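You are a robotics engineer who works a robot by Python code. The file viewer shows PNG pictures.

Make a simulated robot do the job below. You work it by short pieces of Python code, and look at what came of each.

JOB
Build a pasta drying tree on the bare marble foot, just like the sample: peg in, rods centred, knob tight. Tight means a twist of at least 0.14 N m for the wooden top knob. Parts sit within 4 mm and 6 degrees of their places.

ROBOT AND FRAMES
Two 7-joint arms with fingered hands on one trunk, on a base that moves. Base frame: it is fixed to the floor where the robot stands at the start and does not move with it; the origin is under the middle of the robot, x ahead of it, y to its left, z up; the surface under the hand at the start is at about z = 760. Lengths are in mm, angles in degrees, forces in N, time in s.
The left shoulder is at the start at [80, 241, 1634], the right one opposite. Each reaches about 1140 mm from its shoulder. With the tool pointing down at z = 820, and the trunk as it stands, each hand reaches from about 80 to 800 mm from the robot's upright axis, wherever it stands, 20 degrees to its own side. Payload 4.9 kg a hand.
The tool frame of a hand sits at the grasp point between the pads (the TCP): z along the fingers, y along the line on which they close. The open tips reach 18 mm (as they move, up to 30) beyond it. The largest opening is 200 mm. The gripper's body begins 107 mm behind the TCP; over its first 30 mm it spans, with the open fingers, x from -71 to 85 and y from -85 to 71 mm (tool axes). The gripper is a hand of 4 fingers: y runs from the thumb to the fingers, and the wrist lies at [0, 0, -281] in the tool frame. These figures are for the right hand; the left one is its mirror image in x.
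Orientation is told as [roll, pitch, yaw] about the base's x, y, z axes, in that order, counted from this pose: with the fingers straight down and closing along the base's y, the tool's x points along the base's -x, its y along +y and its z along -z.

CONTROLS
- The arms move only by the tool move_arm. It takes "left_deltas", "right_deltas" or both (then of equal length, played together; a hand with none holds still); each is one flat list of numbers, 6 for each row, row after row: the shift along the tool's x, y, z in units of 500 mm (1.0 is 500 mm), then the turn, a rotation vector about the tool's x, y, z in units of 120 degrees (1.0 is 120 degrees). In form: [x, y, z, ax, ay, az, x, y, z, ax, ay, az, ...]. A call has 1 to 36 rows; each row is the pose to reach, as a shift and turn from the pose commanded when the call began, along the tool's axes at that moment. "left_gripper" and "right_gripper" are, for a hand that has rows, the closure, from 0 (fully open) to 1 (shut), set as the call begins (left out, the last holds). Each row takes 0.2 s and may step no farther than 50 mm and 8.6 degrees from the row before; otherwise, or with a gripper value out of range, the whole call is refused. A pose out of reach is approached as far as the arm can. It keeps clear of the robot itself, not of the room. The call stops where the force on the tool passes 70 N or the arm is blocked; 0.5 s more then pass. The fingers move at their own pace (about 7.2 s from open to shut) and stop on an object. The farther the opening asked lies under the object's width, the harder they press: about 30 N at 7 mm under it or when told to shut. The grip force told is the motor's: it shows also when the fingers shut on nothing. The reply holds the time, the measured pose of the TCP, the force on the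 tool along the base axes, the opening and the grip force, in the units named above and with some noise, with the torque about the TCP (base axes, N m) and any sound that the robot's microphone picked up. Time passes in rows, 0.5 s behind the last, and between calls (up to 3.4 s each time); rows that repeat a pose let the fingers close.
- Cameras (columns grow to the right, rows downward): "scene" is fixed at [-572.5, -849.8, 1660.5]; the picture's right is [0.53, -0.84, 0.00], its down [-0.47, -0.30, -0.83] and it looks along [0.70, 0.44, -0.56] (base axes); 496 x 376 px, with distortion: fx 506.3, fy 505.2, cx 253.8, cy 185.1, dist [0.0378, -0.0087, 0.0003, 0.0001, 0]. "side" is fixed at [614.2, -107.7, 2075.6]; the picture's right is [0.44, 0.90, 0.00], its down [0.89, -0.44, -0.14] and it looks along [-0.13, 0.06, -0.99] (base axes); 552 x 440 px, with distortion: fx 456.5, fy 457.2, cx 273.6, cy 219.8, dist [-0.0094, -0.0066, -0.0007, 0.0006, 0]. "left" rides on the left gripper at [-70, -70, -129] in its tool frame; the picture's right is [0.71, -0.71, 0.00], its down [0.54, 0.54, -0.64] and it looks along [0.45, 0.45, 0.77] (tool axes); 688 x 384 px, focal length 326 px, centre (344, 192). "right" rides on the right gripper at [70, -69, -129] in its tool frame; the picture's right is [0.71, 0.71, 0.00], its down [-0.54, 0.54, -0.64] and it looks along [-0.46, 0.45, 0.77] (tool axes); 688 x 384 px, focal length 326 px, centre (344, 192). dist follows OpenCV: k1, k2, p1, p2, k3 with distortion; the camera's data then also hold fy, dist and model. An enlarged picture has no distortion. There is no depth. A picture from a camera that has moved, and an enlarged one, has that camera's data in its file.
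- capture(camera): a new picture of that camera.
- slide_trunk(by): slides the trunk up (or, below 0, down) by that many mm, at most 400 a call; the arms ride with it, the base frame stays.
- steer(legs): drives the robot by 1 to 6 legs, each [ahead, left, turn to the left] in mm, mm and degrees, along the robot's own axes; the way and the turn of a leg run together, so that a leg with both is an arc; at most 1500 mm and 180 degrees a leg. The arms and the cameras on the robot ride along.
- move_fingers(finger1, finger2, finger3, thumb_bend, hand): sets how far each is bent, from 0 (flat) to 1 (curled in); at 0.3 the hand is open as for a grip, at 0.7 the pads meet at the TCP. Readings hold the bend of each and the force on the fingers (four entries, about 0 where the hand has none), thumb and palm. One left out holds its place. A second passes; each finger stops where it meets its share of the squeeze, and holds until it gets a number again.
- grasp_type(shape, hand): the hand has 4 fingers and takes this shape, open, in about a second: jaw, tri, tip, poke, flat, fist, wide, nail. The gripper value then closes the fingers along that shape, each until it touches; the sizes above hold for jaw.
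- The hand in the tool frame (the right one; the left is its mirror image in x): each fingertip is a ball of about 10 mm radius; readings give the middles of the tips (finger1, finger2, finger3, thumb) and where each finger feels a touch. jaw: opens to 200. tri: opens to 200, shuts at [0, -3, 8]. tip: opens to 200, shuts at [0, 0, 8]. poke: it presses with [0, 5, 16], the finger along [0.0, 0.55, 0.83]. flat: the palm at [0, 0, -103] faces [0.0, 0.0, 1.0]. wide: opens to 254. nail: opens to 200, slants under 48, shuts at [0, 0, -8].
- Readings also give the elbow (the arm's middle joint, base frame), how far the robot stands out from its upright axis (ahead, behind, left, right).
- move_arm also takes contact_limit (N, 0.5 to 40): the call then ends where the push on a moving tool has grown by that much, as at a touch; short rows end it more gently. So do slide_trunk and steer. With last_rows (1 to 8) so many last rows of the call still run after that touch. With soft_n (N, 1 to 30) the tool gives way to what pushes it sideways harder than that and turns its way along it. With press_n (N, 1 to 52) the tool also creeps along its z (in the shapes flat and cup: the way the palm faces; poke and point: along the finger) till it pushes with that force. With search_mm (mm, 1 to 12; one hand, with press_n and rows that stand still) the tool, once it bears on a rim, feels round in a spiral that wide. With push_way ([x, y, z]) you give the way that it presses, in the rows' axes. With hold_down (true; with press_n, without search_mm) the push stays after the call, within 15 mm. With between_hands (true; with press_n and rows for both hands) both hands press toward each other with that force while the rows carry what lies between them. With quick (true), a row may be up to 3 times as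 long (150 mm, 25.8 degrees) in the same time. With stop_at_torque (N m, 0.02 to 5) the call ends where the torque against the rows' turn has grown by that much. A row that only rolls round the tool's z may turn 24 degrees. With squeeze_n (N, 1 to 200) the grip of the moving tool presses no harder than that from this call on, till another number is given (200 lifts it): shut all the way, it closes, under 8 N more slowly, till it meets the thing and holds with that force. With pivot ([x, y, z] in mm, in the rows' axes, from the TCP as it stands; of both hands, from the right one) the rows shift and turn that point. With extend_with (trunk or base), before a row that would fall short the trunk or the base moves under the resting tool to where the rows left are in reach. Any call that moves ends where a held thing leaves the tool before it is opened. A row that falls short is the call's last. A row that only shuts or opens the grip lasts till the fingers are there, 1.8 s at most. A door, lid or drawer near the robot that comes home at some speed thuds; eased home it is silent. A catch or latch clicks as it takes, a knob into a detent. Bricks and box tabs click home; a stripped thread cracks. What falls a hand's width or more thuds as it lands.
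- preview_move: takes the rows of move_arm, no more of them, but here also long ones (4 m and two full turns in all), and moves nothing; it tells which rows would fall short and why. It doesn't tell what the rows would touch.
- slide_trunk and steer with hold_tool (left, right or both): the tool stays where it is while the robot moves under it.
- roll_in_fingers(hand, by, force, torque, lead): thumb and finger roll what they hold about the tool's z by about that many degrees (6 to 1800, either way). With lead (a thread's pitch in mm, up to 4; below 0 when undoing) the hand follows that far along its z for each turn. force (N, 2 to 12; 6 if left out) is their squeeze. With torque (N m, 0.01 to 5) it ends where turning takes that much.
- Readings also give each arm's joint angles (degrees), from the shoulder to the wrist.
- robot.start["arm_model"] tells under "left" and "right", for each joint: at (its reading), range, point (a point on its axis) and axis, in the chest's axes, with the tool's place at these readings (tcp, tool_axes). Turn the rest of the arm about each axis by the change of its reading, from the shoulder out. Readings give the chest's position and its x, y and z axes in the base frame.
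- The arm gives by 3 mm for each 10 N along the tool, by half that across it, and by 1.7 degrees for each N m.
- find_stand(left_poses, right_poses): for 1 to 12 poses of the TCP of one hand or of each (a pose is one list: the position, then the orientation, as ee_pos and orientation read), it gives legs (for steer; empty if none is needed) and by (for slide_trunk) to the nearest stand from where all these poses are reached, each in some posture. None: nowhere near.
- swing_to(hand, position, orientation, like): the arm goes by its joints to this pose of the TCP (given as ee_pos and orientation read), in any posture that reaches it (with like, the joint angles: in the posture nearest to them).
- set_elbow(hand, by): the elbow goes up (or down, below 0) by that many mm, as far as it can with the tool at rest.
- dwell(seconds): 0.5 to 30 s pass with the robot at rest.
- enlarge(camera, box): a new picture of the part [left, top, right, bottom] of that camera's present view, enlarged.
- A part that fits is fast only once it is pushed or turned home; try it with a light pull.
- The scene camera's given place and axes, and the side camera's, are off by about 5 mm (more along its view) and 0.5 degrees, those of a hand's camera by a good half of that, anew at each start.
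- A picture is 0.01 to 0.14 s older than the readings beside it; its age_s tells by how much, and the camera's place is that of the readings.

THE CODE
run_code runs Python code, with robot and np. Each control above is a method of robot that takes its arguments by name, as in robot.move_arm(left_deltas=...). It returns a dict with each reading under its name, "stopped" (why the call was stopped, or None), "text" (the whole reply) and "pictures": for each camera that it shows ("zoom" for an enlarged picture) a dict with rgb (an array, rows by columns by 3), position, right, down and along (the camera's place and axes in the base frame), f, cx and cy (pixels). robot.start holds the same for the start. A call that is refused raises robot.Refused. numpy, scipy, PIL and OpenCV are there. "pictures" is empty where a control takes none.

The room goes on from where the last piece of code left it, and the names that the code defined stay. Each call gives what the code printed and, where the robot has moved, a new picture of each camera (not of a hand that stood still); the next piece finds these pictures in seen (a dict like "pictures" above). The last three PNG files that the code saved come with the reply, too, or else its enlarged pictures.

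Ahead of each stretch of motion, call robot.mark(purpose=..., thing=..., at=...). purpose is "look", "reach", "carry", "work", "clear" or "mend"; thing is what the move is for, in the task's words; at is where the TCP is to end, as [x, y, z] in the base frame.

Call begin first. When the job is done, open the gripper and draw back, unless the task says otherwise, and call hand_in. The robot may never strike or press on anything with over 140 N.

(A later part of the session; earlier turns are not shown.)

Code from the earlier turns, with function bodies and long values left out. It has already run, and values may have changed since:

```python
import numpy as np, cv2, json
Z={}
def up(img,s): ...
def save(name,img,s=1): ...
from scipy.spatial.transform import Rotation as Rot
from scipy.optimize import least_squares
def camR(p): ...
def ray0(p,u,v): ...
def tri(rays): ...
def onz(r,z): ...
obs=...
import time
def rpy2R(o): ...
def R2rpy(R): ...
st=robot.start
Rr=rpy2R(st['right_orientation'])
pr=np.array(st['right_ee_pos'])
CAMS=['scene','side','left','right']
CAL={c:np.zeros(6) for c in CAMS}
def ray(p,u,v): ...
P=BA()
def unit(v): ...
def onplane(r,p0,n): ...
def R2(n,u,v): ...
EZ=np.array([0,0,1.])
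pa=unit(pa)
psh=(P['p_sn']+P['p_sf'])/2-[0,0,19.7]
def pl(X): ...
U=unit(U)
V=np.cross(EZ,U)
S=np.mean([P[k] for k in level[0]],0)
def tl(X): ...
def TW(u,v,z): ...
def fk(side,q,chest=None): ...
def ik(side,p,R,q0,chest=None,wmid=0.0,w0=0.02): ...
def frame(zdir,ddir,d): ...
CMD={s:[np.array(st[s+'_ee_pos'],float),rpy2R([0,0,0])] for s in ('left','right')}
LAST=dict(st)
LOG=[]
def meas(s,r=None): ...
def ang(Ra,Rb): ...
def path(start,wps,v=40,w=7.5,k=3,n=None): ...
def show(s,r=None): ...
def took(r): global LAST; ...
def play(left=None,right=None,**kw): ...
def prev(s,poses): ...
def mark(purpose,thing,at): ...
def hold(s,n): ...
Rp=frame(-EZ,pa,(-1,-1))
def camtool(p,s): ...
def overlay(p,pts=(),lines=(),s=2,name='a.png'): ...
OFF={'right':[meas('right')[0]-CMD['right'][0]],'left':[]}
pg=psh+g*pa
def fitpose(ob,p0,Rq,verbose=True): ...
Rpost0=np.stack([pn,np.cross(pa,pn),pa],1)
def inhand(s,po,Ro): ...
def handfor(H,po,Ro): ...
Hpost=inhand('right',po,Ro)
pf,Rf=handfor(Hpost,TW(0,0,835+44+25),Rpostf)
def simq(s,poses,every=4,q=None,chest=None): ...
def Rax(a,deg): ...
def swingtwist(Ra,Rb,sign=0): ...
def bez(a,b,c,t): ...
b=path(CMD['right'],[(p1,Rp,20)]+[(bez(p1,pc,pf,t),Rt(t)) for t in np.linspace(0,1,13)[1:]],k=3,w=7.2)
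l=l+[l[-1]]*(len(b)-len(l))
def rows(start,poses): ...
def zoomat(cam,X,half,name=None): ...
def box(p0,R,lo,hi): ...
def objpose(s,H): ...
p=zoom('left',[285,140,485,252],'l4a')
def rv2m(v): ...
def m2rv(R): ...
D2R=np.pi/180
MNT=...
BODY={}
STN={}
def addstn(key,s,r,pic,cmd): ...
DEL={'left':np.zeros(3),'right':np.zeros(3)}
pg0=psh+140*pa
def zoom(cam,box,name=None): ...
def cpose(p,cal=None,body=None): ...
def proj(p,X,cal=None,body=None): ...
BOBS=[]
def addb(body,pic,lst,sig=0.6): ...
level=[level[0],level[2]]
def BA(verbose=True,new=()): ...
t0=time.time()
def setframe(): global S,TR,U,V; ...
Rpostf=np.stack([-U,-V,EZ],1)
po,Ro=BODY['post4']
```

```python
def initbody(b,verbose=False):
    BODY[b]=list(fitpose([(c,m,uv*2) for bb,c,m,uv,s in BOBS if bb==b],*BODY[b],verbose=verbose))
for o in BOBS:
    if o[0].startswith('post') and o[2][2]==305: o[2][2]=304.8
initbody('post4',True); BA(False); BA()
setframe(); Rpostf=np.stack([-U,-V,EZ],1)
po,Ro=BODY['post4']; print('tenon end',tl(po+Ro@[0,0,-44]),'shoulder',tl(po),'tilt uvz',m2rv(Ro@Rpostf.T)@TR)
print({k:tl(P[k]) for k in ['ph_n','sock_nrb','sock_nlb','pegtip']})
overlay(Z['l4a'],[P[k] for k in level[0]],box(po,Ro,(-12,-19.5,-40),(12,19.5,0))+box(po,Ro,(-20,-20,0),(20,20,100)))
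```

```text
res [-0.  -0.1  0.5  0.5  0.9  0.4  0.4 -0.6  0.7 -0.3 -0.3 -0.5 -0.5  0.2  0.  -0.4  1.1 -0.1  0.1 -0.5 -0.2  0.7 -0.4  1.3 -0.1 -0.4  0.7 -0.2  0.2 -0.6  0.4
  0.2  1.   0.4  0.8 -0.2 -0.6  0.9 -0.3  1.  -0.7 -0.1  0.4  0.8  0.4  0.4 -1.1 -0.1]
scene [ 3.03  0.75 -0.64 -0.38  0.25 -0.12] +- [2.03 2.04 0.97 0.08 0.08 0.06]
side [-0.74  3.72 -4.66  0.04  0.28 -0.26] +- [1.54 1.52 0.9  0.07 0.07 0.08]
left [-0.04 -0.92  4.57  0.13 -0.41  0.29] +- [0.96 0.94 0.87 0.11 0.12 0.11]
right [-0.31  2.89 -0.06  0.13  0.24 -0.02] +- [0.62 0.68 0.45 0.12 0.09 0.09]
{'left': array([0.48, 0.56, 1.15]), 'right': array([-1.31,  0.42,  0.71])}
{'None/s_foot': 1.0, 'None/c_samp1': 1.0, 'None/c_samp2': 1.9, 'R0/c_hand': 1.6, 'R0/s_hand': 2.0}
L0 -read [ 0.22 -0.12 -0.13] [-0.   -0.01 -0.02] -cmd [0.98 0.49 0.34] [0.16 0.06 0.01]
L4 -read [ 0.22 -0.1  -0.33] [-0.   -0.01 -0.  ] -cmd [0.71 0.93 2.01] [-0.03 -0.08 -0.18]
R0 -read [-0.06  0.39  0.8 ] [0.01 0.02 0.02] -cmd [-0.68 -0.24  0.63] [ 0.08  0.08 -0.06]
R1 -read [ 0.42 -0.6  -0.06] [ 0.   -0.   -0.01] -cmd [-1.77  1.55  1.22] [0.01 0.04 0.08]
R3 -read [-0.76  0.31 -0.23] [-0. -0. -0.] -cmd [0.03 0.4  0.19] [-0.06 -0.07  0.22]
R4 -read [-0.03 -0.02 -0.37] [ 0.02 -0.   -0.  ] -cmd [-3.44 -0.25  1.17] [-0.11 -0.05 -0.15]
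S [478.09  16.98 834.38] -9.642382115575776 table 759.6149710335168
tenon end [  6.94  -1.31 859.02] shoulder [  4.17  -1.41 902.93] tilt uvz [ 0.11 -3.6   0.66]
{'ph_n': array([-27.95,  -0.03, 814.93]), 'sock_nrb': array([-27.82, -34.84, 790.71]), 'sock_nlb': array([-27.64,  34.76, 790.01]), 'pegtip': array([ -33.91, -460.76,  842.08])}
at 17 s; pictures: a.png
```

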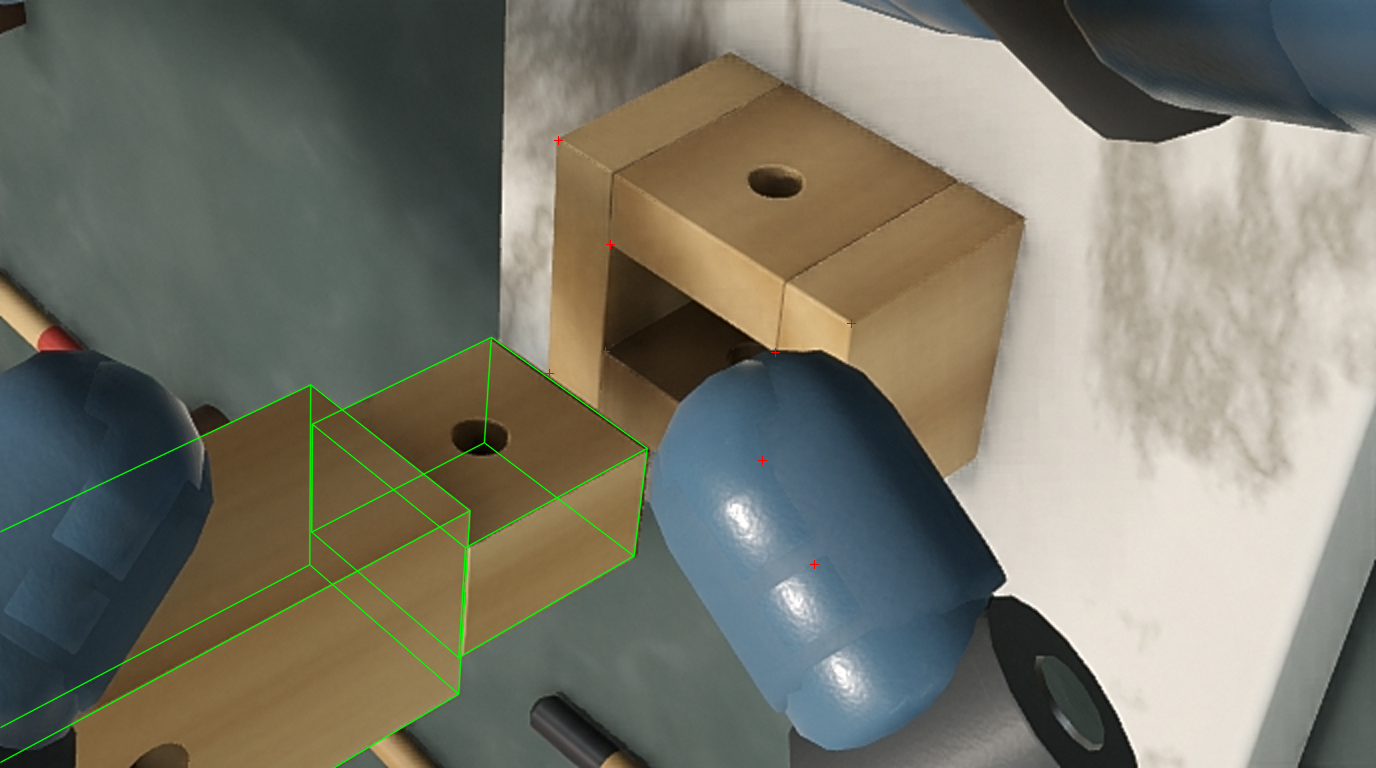

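```python
Hpost=inhand('right',*BODY['post4'])
ZS=834.7
tgt=handfor(Hpost,TW(0,0,ZS+44+4),Rpostf)
mark('carry','post',tgt[0]-[0,0,48])
r=play(right=path(CMD['right'],[tgt],v=8,w=1.5,k=2))
po,Ro=objpose('right',Hpost)
PL=lambda po,Ro: box(po,Ro,(-12,-19.5,-40),(12,19.5,0))+box(po,Ro,(-20,-20,0),(20,20,304.8))
p=zoom('left',[315,140,465,224],'l5a'); overlay(p,[P[k] for k in level[0]],PL(po,Ro))
p=zoomat('side',TW(0,0,1000),100,'s5a'); overlay(p,[P[k] for k in level[0]],PL(po,Ro),name='b.png')
```

```text
right t=18.7 uvz [  2.06  -5.51 993.9 ] off cmd [-1.75  0.31  0.99] [-0.32 -0.12  0.22] F [0.4, 1.4, -3.6] T [0.0, 0.0, 0.01] w 53.9 gf 29.9
   tips [[29.6, -8.6, 3.3], [-0.8, 31.7, 5.2], [-29.2, 13.4, 4.8], [0.1, -29.4, 5.6]] ff [35.2, 34.2, 32.0, 0.0, 30.1, 0.0] q [14.9, -7.3, -8.8, 75.4, 90.4, -86.7, 122.4] chest [3.5, 0.7, 1634.0]
   extra {'right_touch': [[26.0, -3.6, 11.0], [1.8, 28.0, 12.4], [-24.6, 9.7, 3.8], [-3.8, -25.3, 4.5]], "right joints allow a turn about the tool's z of": [50.0, -290.0]}
at 19 s; pictures: scene, right, side, a.png, b.png
```

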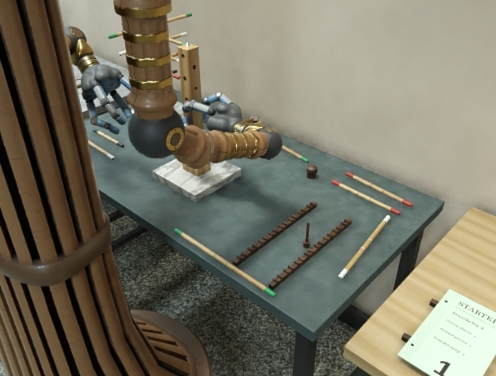

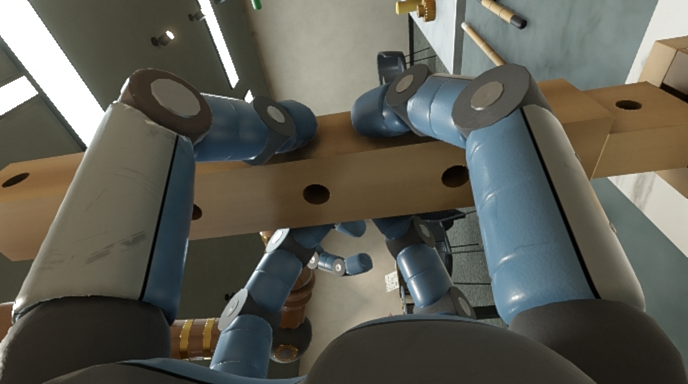

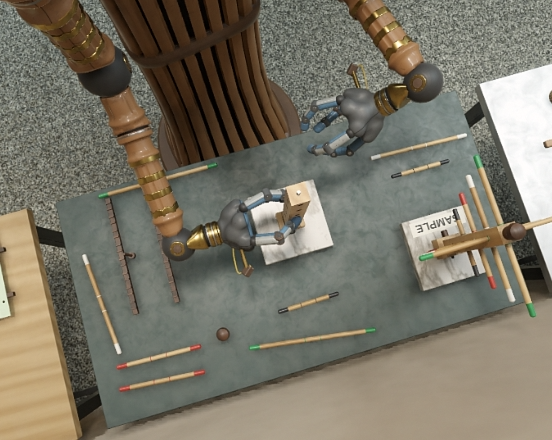

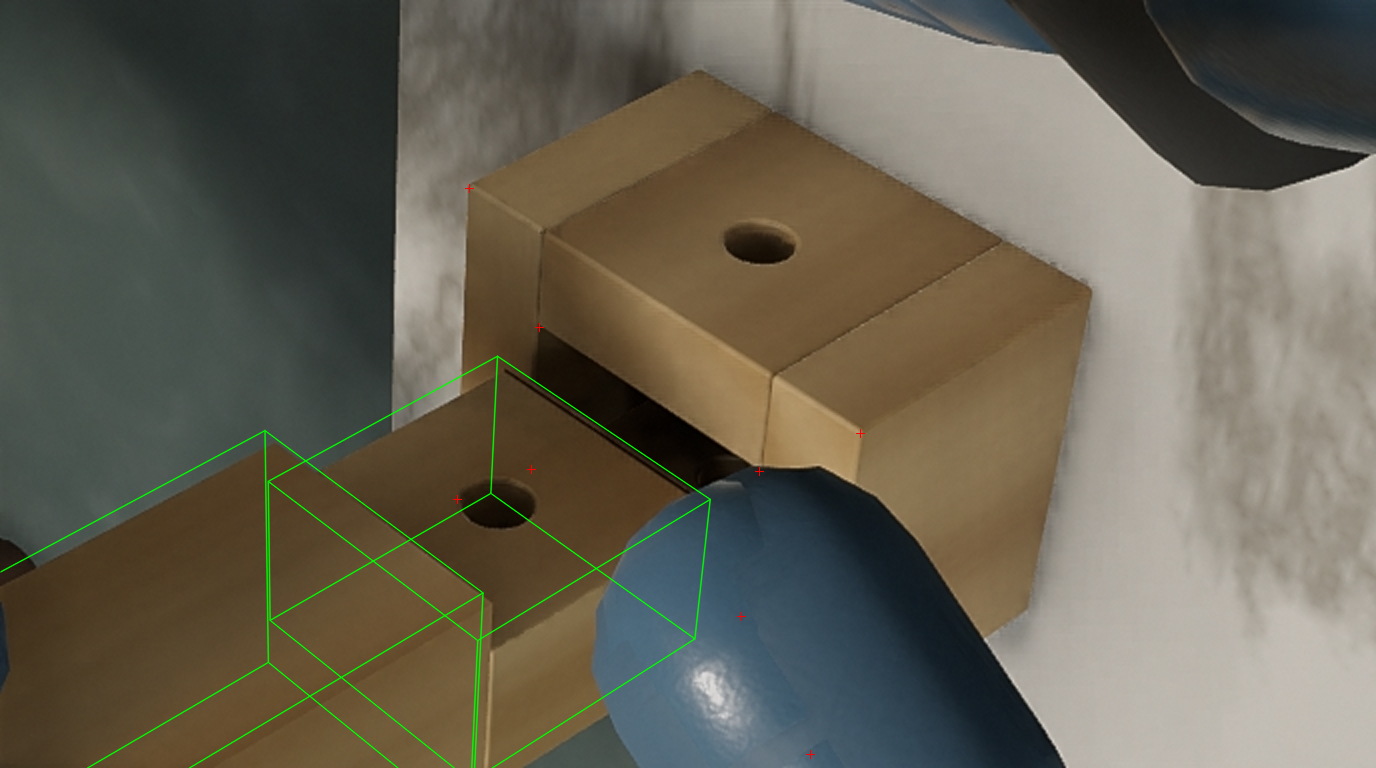

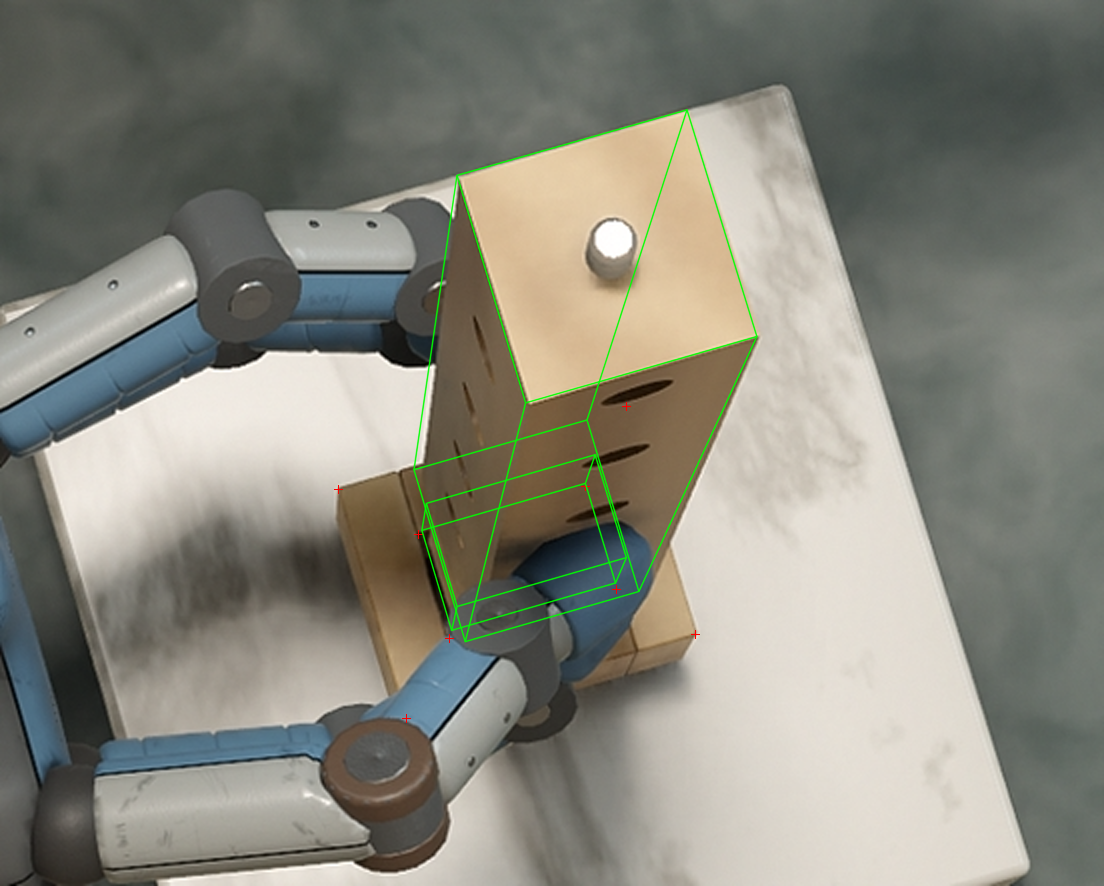

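```python
Z['l5a']['stn']='L4'
p2,R2_=fitpose([('l5a',(12,0,-20),(498,504)),('l5a',(20,20,0),(271,443)),('l5a',(20,-20,0),(491,605)),('l5a',(12,19.5,-40),(502,373)),
 ('s5a',(20,20,304.8),(458,177)),('s5a',(20,-20,304.8),(686,111)),('s5a',(-20,-20,304.8),(757,338)),('s5a',(-20,20,304.8),(528,405)),('s5a',(-20,0,284),(637,393)),('s5a',(-20,0,220),(616,456)),('s5a',(-20,0,156),(597,512)),('s5a',(20,20,0),(423,468))],po,Ro)
print('tenon end',tl(p2+R2_@[0,0,-44]),'shoulder',tl(p2),'tilt uvz',m2rv(R2_@Rpostf.T)@TR)
Hpost=inhand('right',p2,R2_)
if np.linalg.norm(tl(p2+R2_@[0,0,-44])[:2])<4:
    w1=handfor(Hpost,TW(0,0,ZS+44+1),Rpostf); w2=handfor(Hpost,TW(0,0,ZS-1.5),Rpostf)
    r=play(right=path(CMD['right'],[(*w1,1.5),(*w2,4)],w=1,k=1),contact_limit=10)
    po,Ro=objpose('right',Hpost)
    p=zoom('left',[315,140,465,224],'l6a'); p['stn']='L4'; overlay(p,[P[k] for k in level[0]])
    print(tl(po))
```

```text
res [-1.3 -0.   0.4  0.3 -0.9  0.8  1.8 -1.6 -0.3  0.6  0.7  0.   0.7 -0.3 -0.4  0.2 -0.6  0.1 -0.2 -0.5  0.4 -1.4  0.2  1.8]
tenon end [  0.99   2.23 839.27] shoulder [  0.93   1.95 883.27] tilt uvz [ 0.37 -0.09  0.29]
right t=22.4 uvz [  0.42  -7.21 946.9 ] off cmd [-2.66  0.02  4.03] [ 0.27 -0.21 -0.11] F [0.7, 1.1, 1.1] T [0.13, -0.01, 0.05] w 53.9 gf 30.2
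   tips [[29.6, -8.6, 3.3], [-1.8, 32.6, 5.0], [-29.0, 13.2, 3.9], [0.1, -29.4, 5.6]] ff [34.3, 33.2, 31.8, 0.0, 30.9, 0.1] q [14.7, -4.0, -9.1, 64.4, 91.9, -86.3, 114.6] chest [3.4, 0.9, 1634.1]
   extra {'right_touch': [[25.1, -4.7, 11.0], [2.4, 28.1, 12.0], [-25.2, 7.5, 4.0], [-4.5, -25.8, 4.2]], "right joints allow a turn about the tool's z of": [50.0, -280.0]}
[  0.   -0.  833.2]
at 22 s; pictures: scene, right, side, a.png
```

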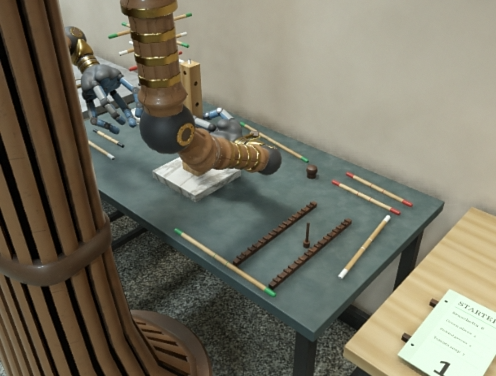

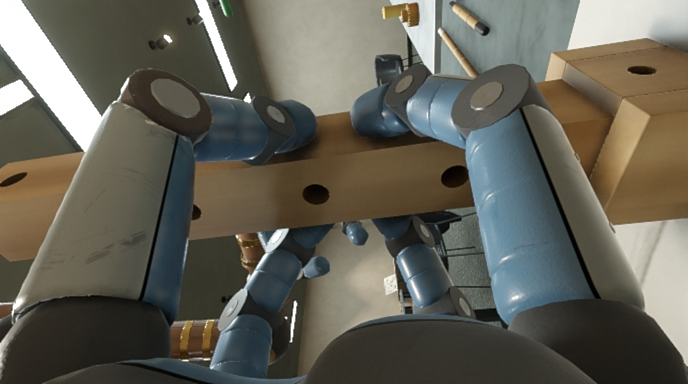

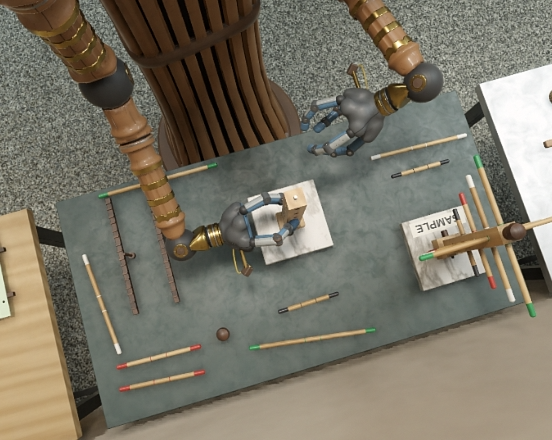

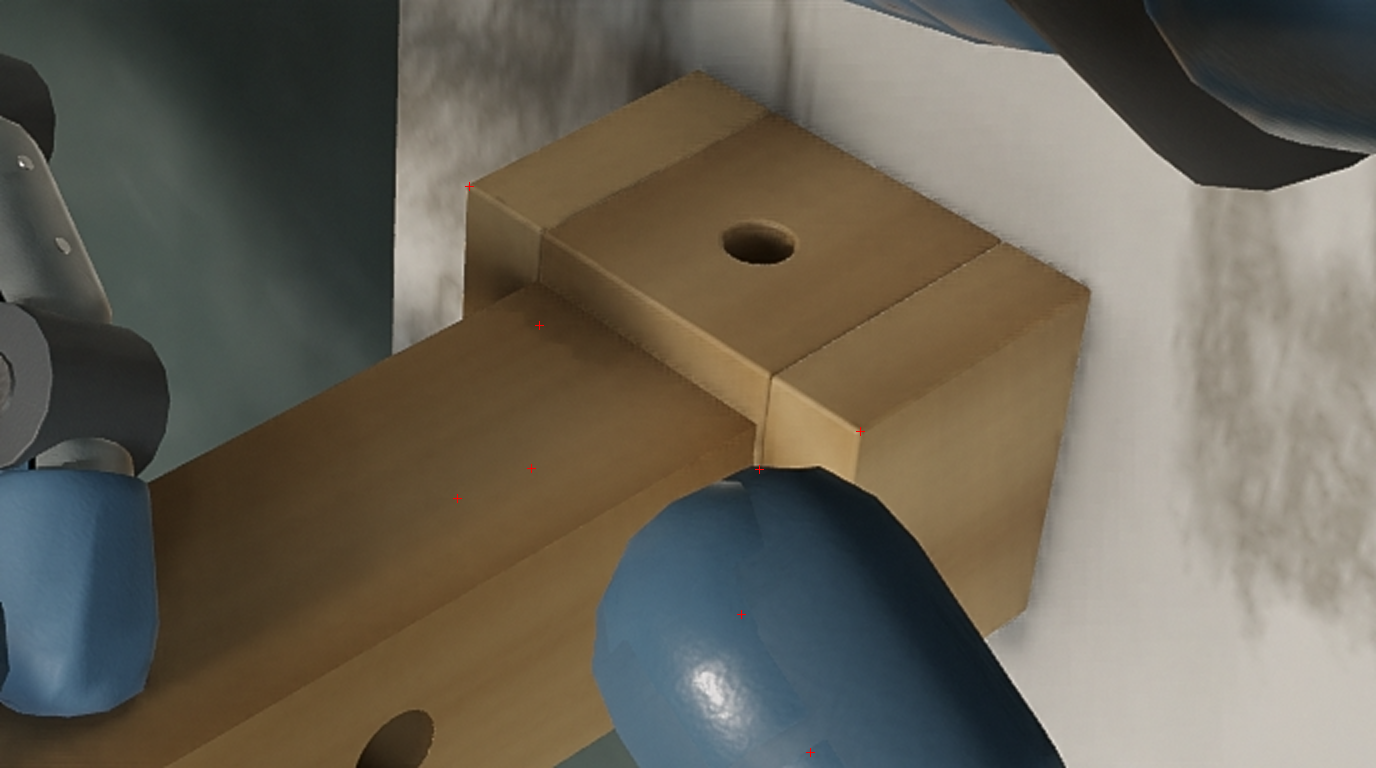

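```python
for pic,b,lst in [('c2a','R1',[('f1 mid',(194,398),-13),('f1 dist',(224,504),-12),('f1 tip',(279,541),0),('f3 mid',(715,384),-13),('f3 dist',(666,494),-12),('f3 tip',(600,533),0)]),
              ('c3a','R3',[('f1 mid',(192,348),-17),('f1 dist',(243,440),-20),('f1 tip',(303,468),-9)])]:
    pb,Rb=BODY[b]
    for nm,uv,off in lst: print(pic,nm,Rb.T@(onplane(R2(pic,*uv),pb+Rb@[0,off,0],Rb[:,1])-pb))
pt=P['pegtip']; nrm=unit([pt[0]+572,pt[1]+850,0])
for nm,uv in [('face L',(447,474)),('face R',(526,480)),('shank L',(478,380)),('shank R',(513,382)),('bot L',(443,528)),('bot R',(521,534))]:
    X=onplane(R2('c_peg',*uv),pt,nrm); print(nm,(X-pt)@np.cross(EZ,nrm),X[2])
Rpeg=frame(-EZ,V,(0,1))
p0,Rs=CMD['right']
above=np.array([pt[0],pt[1],900.])
Rt,sw,tw=swingtwist(Rs,Rpeg,-1); print(sw,tw)
p1=p0-55*V
b=path(CMD['right'],[(p1,Rs,20)]+[(bez(p1,TW(-10,-330,970),above,t),Rt(t)) for t in np.linspace(0,1,13)[1:]],k=2,w=8.3)
print(len(b)); simq('right',b,6); prev('right',b[:36])
mark('clear','post',p1)
r=play(right=hold('right',1),right_gripper=0.57)
```

```text
c2a f1 mid [ 82.2  -13.   -52.01]
c2a f1 dist [ 71.18 -12.   -12.51]
c2a f1 tip [51.39  0.    9.49]
c2a f3 mid [-79.95 -13.   -52.38]
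c2a f3 dist [-68.62 -12.   -11.96]
c2a f3 tip [-51.64   0.     9.67]
c3a f1 mid [ 69.83 -17.   -49.76]
c3a f1 dist [ 51.37 -20.   -13.31]
c3a f1 tip [28.36 -9.    6.75]
face L 9.171143138458259 778.1274698068764
face R -8.889292012029937 778.6187002388867
shank L 3.857220923696278 806.8113277962215
shank R -4.034640311285717 807.1965431988268
bot L 9.118701444010016 761.726790757703
bot R -8.838301612090003 762.2207489777719
90.16701230285473 -234.76387656554647
36
0 [ 15.  -3.  -9.  63.  92. -87. 114.] 0.0 elbow [-333. -313. 1186.] wrist [   2. -292.  942.]
6 [ 20.  -6.   1.  74.  77. -97.  97.] 0.0 elbow [-358. -318. 1185.] wrist [   1. -392.  991.]
12 [  19.   -9.   10.   89.   61. -103.   58.] 0.0 elbow [-380. -321. 1186.] wrist [  -5. -459. 1075.]
18 [  15.  -10.   18.   98.   47. -106.   13.] 0.0 elbow [-389. -328. 1187.] wrist [ -12. -493. 1140.]
24 [   7.  -11.   25.  105.   32. -105.  -32.] 0.0 elbow [-401. -338. 1188.] wrist [ -19. -498. 1180.]
30 [ -3. -14.  31. 108.  19. -99. -75.] 0.0 elbow [-422. -356. 1192.] wrist [ -27. -481. 1191.]
35 [ -12.  -18.   34.  108.   10.  -93. -100.] 0.0 elbow [-440. -379. 1198.] wrist [ -34. -461. 1181.]
every row is in reach
right fingertips at the last pose, as now bent (base frame): [[336.0, -435.0, 898.0], [373.0, -400.0, 897.0], [397.0, -423.0, 898.0], [361.0, -461.0, 897.0]]
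right t=24.9 uvz [  0.6   -7.08 947.3 ] off cmd [-2.46  0.12  4.43] [-0.08 -0.15  0.18] F [0.0, -0.6, 0.4] T [-0.01, 0.0, -0.02] w 86.5 gf 0.1
   tips [[52.6, 0.1, 7.3], [-1.0, 52.0, 7.5], [-53.7, 0.3, 7.1], [0.4, -53.4, 8.5]] ff [0.0, 0.1, 0.0, 0.1, 0.1, 0.0] q [14.7, -4.1, -9.1, 64.7, 91.7, -86.1, 114.9] chest [3.3, 0.6, 1634.0]
   extra {'left_mean force': [0.03, -0.12, -0.08], 'right_mean force': [0.23, 0.39, -1.02], "right joints allow a turn about the tool's z of": [50.0, -280.0]}
at 25 s; pictures: scene, right, side
```

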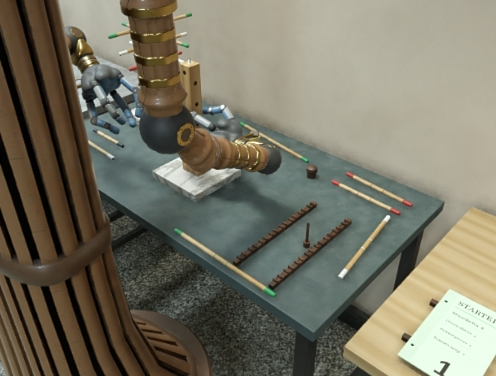

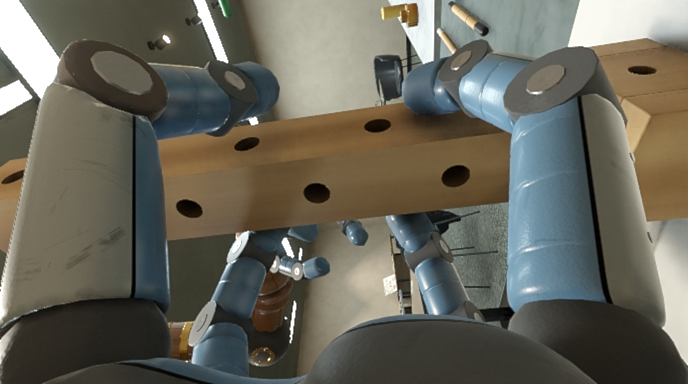

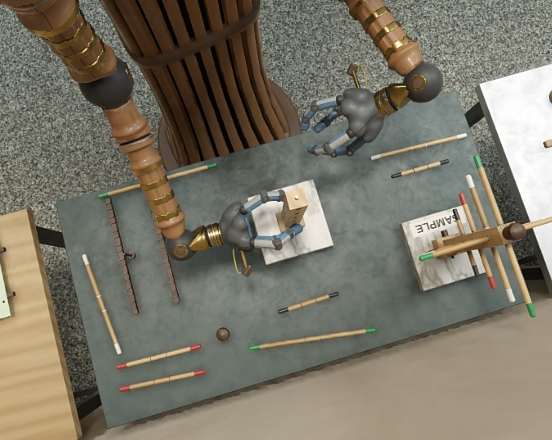

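```python
def sync(s,gain=1.0):
    p,R=meas(s); pic=LAST['pictures'].get(s)
    if pic is not None: p=(p+pic['position']-camR(pic)@MNT[s][1].T@MNT[s][0])/2
    CMD[s][0]=CMD[s][0]+gain*(p-CMD[s][0])
sync('right')
Rpeg=frame(-EZ,-V,(0,1))
above=np.array([pt[0],pt[1],885.])
mark('reach','peg',[pt[0],pt[1],836])
r=robot.grasp_type(shape='tip',hand='right'); took(r); show('right'); print(r['right_bend'])
p0,Rs=CMD['right']
Rt,sw,tw=swingtwist(Rs,Rpeg); print(sw,tw)
p1=p0-50*V+[0,0,15]
b=path(CMD['right'],[(p1,Rs,16)]+[(bez(p1,TW(-20,-380,1000),above,t),Rt(t)) for t in np.linspace(0,1,13)[1:]],k=4,w=6,v=22)
tp=np.array(r['right_fingertips'])
low=[(p+tp@R.T)[:,2].min() for p,R in b]; print(len(b),np.round(low))
prev('right',b)
if min(low)>815:
    r=play(right=b,right_gripper=0.84)
    p=zoomat('right',pt-[0,0,15],70,'r7a'); overlay(p,[pt,pt-[0,0,64]])
    p=zoomat('scene',pt,120,'c7a'); overlay(p,[pt]+[meas('right')[0]+meas('right')[1]@t for t in LAST['right_fingertips']],name='b.png')
```

```text
right t=25.9 uvz [  0.62  -7.17 947.3 ] off cmd [ 0.  -0.1  0. ] [-0.08 -0.15  0.18] F [-0.2, -0.2, -0.7] T [0.0, 0.01, -0.02] w 190.2 gf 0.1
   tips [[137.1, 0.3, -6.2], [-0.1, 108.2, 7.9], [-141.5, -0.7, -10.2], [-0.1, -108.4, 9.5]] ff [0.0, 0.0, 0.0, 0.1, 0.0, 0.0] q [14.7, -4.1, -9.1, 64.7, 91.7, -86.1, 114.9] chest [3.3, 0.6, 1634.0]
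[0.11, 0.31, 0.0, 0.32]
90.16701230285473 -54.763876565546475
29 [836. 838. 840. 844. 849. 854. 859. 864. 870. 876. 882. 888. 892. 891. 890. 889. 888. 887. 887. 886. 886. 885. 884. 883. 881. 880. 878. 877. 876.]
every row is in reach
right fingertips at the last pose, as now bent (base frame): [[506.0, -455.0, 891.0], [350.0, -539.0, 874.0], [226.0, -407.0, 893.0], [387.0, -323.0, 874.0]]
right t=32.2 uvz [ -32.41 -462.34  883.1 ] off cmd [ 1.21 -1.81 -1.9 ] [ 0.21  0.06 -0.06] F [-0.6, 0.6, -0.2] T [0.02, -0.03, 0.0] w 31.2 gf 0.1
   tips [[146.6, 0.0, -12.9], [0.1, 24.9, 7.7], [-146.2, 0.4, -13.6], [0.3, -26.2, 9.0]] ff [0.0, 0.0, 0.1, 0.0, 0.0, 0.0] q [11.5, -15.0, 17.0, 106.2, 4.6, -91.9, 71.9] chest [2.5, 0.2, 1634.5]
   extra {"right joints allow a turn about the tool's z of": [110.0, -310.0]}
at 32 s; pictures: scene, right, side, a.png, b.png
```

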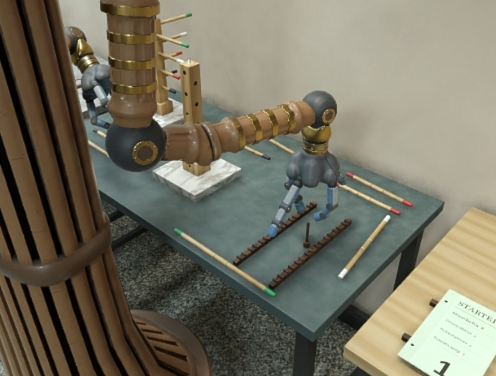

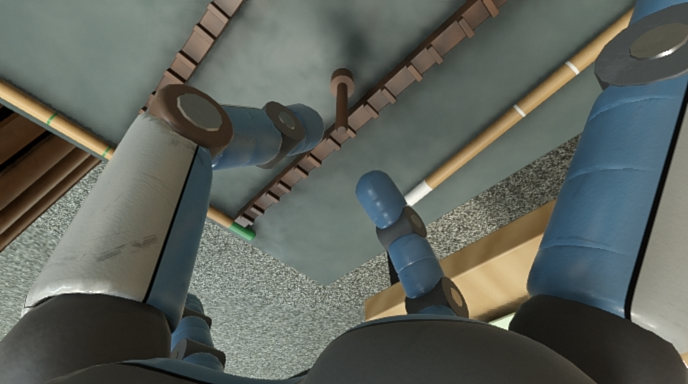

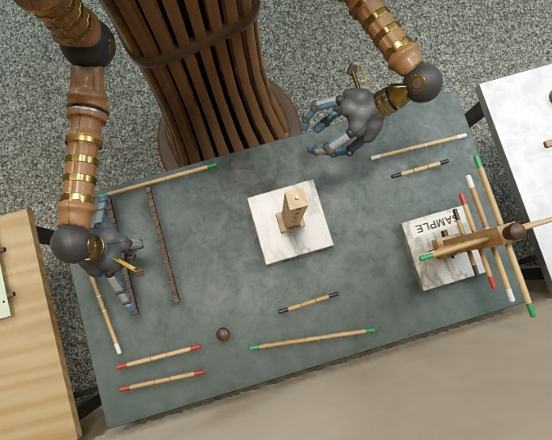

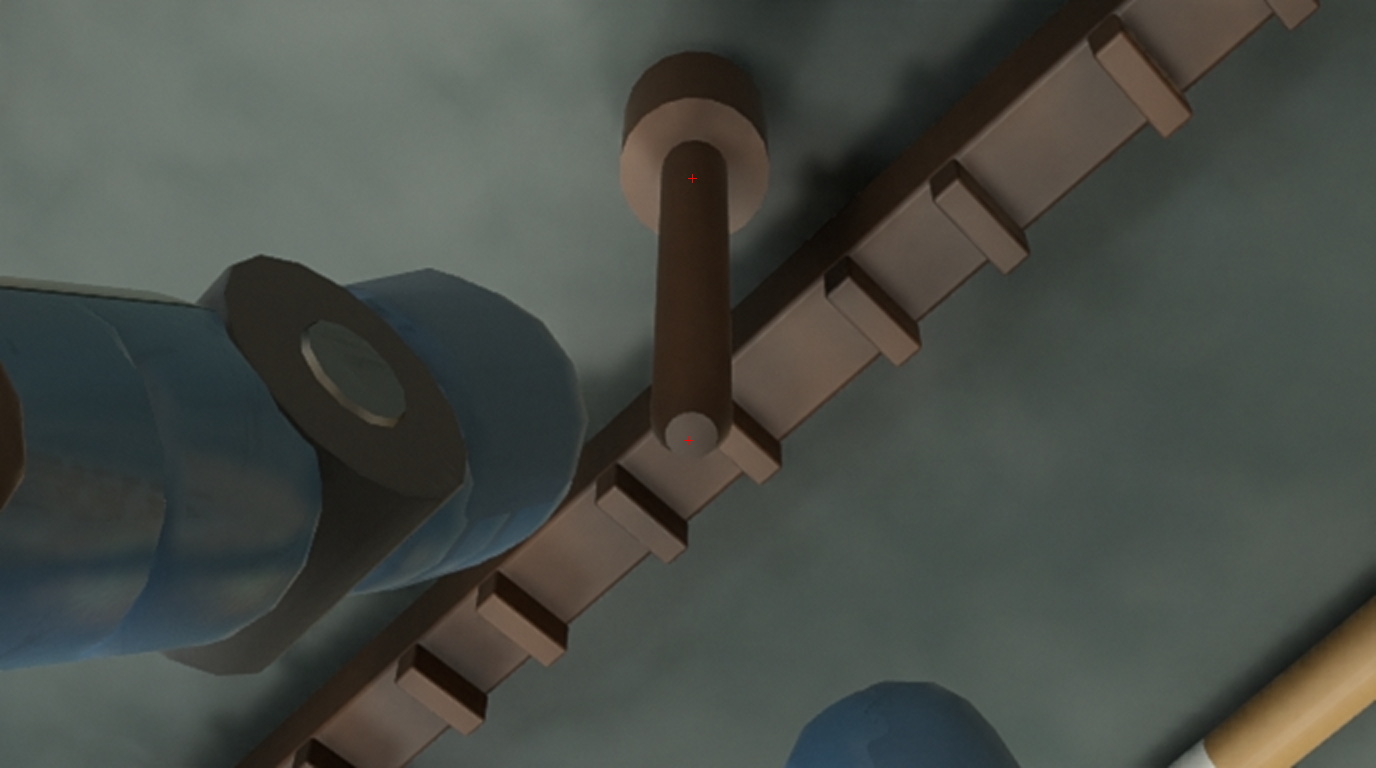

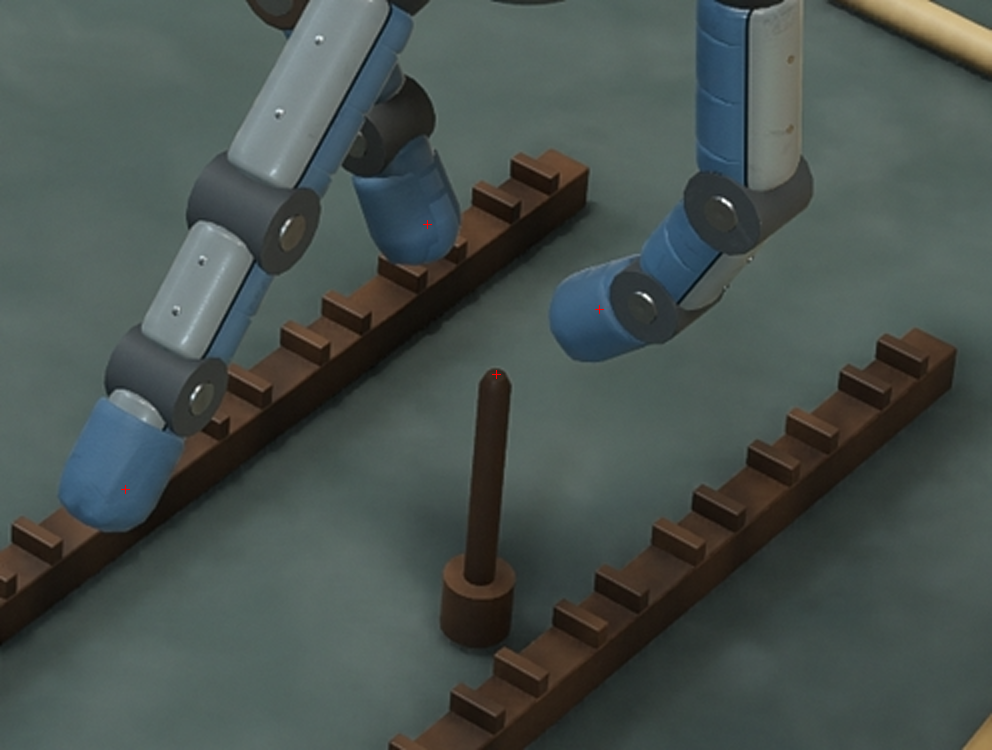

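```python
obs['pegtip']['r7a']=(691,435); obs['pegtip']['c7a']=(496,374)
BA(False); pt=P['pegtip']
CMD['right'][0]=BODY[Z['r7a']['stn']][0].copy(); print(tl(CMD['right'][0]),tl(pt))
pk=np.array([pt[0],pt[1],836.])
r=play(right=path(CMD['right'],[(pk,Rpeg)],v=14,k=2),right_gripper=0.9)
r=play(right=hold('right',2),right_gripper=1.0,squeeze_n=10)
p=zoomat('right',pt-[0,0,30],90,'r8a'); overlay(p,[pt,pt-[0,0,64]])
p=zoomat('scene',pt-[0,0,20],120,'c8a'); overlay(p,[pt],name='b.png')
p=zoomat('side',TW(0,0,1000),100,'s8a'); overlay(p,[],PL(TW(0,0,ZS),Rpostf),name='c.png')
```

```text
[ -33.49 -461.45  883.06] [ -33.49 -460.82  841.83]
right t=33.8 uvz [ -33.37 -460.88  833.9 ] off cmd [ 0.11 -0.07 -2.1 ] [ 0.2  -0.03 -0.16] F [-0.4, 0.5, 1.0] T [0.01, 0.04, -0.04] w 20.4 gf 0.0
   tips [[146.6, 0.0, -12.9], [0.5, 19.6, 8.1], [-146.1, -0.2, -12.6], [0.0, -19.3, 7.6]] ff [0.0, 0.1, 0.1, 0.1, 0.0, 0.0] q [11.5, -14.1, 16.8, 98.8, 4.3, -85.4, 71.6] chest [2.7, 0.2, 1634.5]
   extra {"right joints allow a turn about the tool's z of": [110.0, -320.0]}
right t=35.5 uvz [ -33.58 -460.81  834.1 ] off cmd [-0.09  0.03 -1.9 ] [ 0.2  -0.03 -0.16] F [0.0, -0.1, 0.0] T [-0.01, 0.01, -0.01] w 4.7 gf 9.9
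   tips [[130.2, -0.7, -0.5], [0.3, 11.8, 8.1], [-129.7, -0.2, -0.5], [-0.1, -9.8, 6.6]] ff [0.0, 8.8, 0.0, 0.1, 8.9, 0.0] q [11.5, -14.1, 16.8, 98.9, 4.3, -85.3, 71.6] chest [2.6, 0.2, 1634.5]
   extra {'left_mean force': [0.17, 0.22, 0.13], 'right_mean force': [-0.01, -0.03, 0.38], 'right_touch': [None, [-1.8, 5.4, 7.6], None, [-0.9, -3.0, 7.3]], "right joints allow a turn about the tool's z of": [110.0, -320.0]}
at 35 s; pictures: scene, right, side, a.png, b.png, c.png
```

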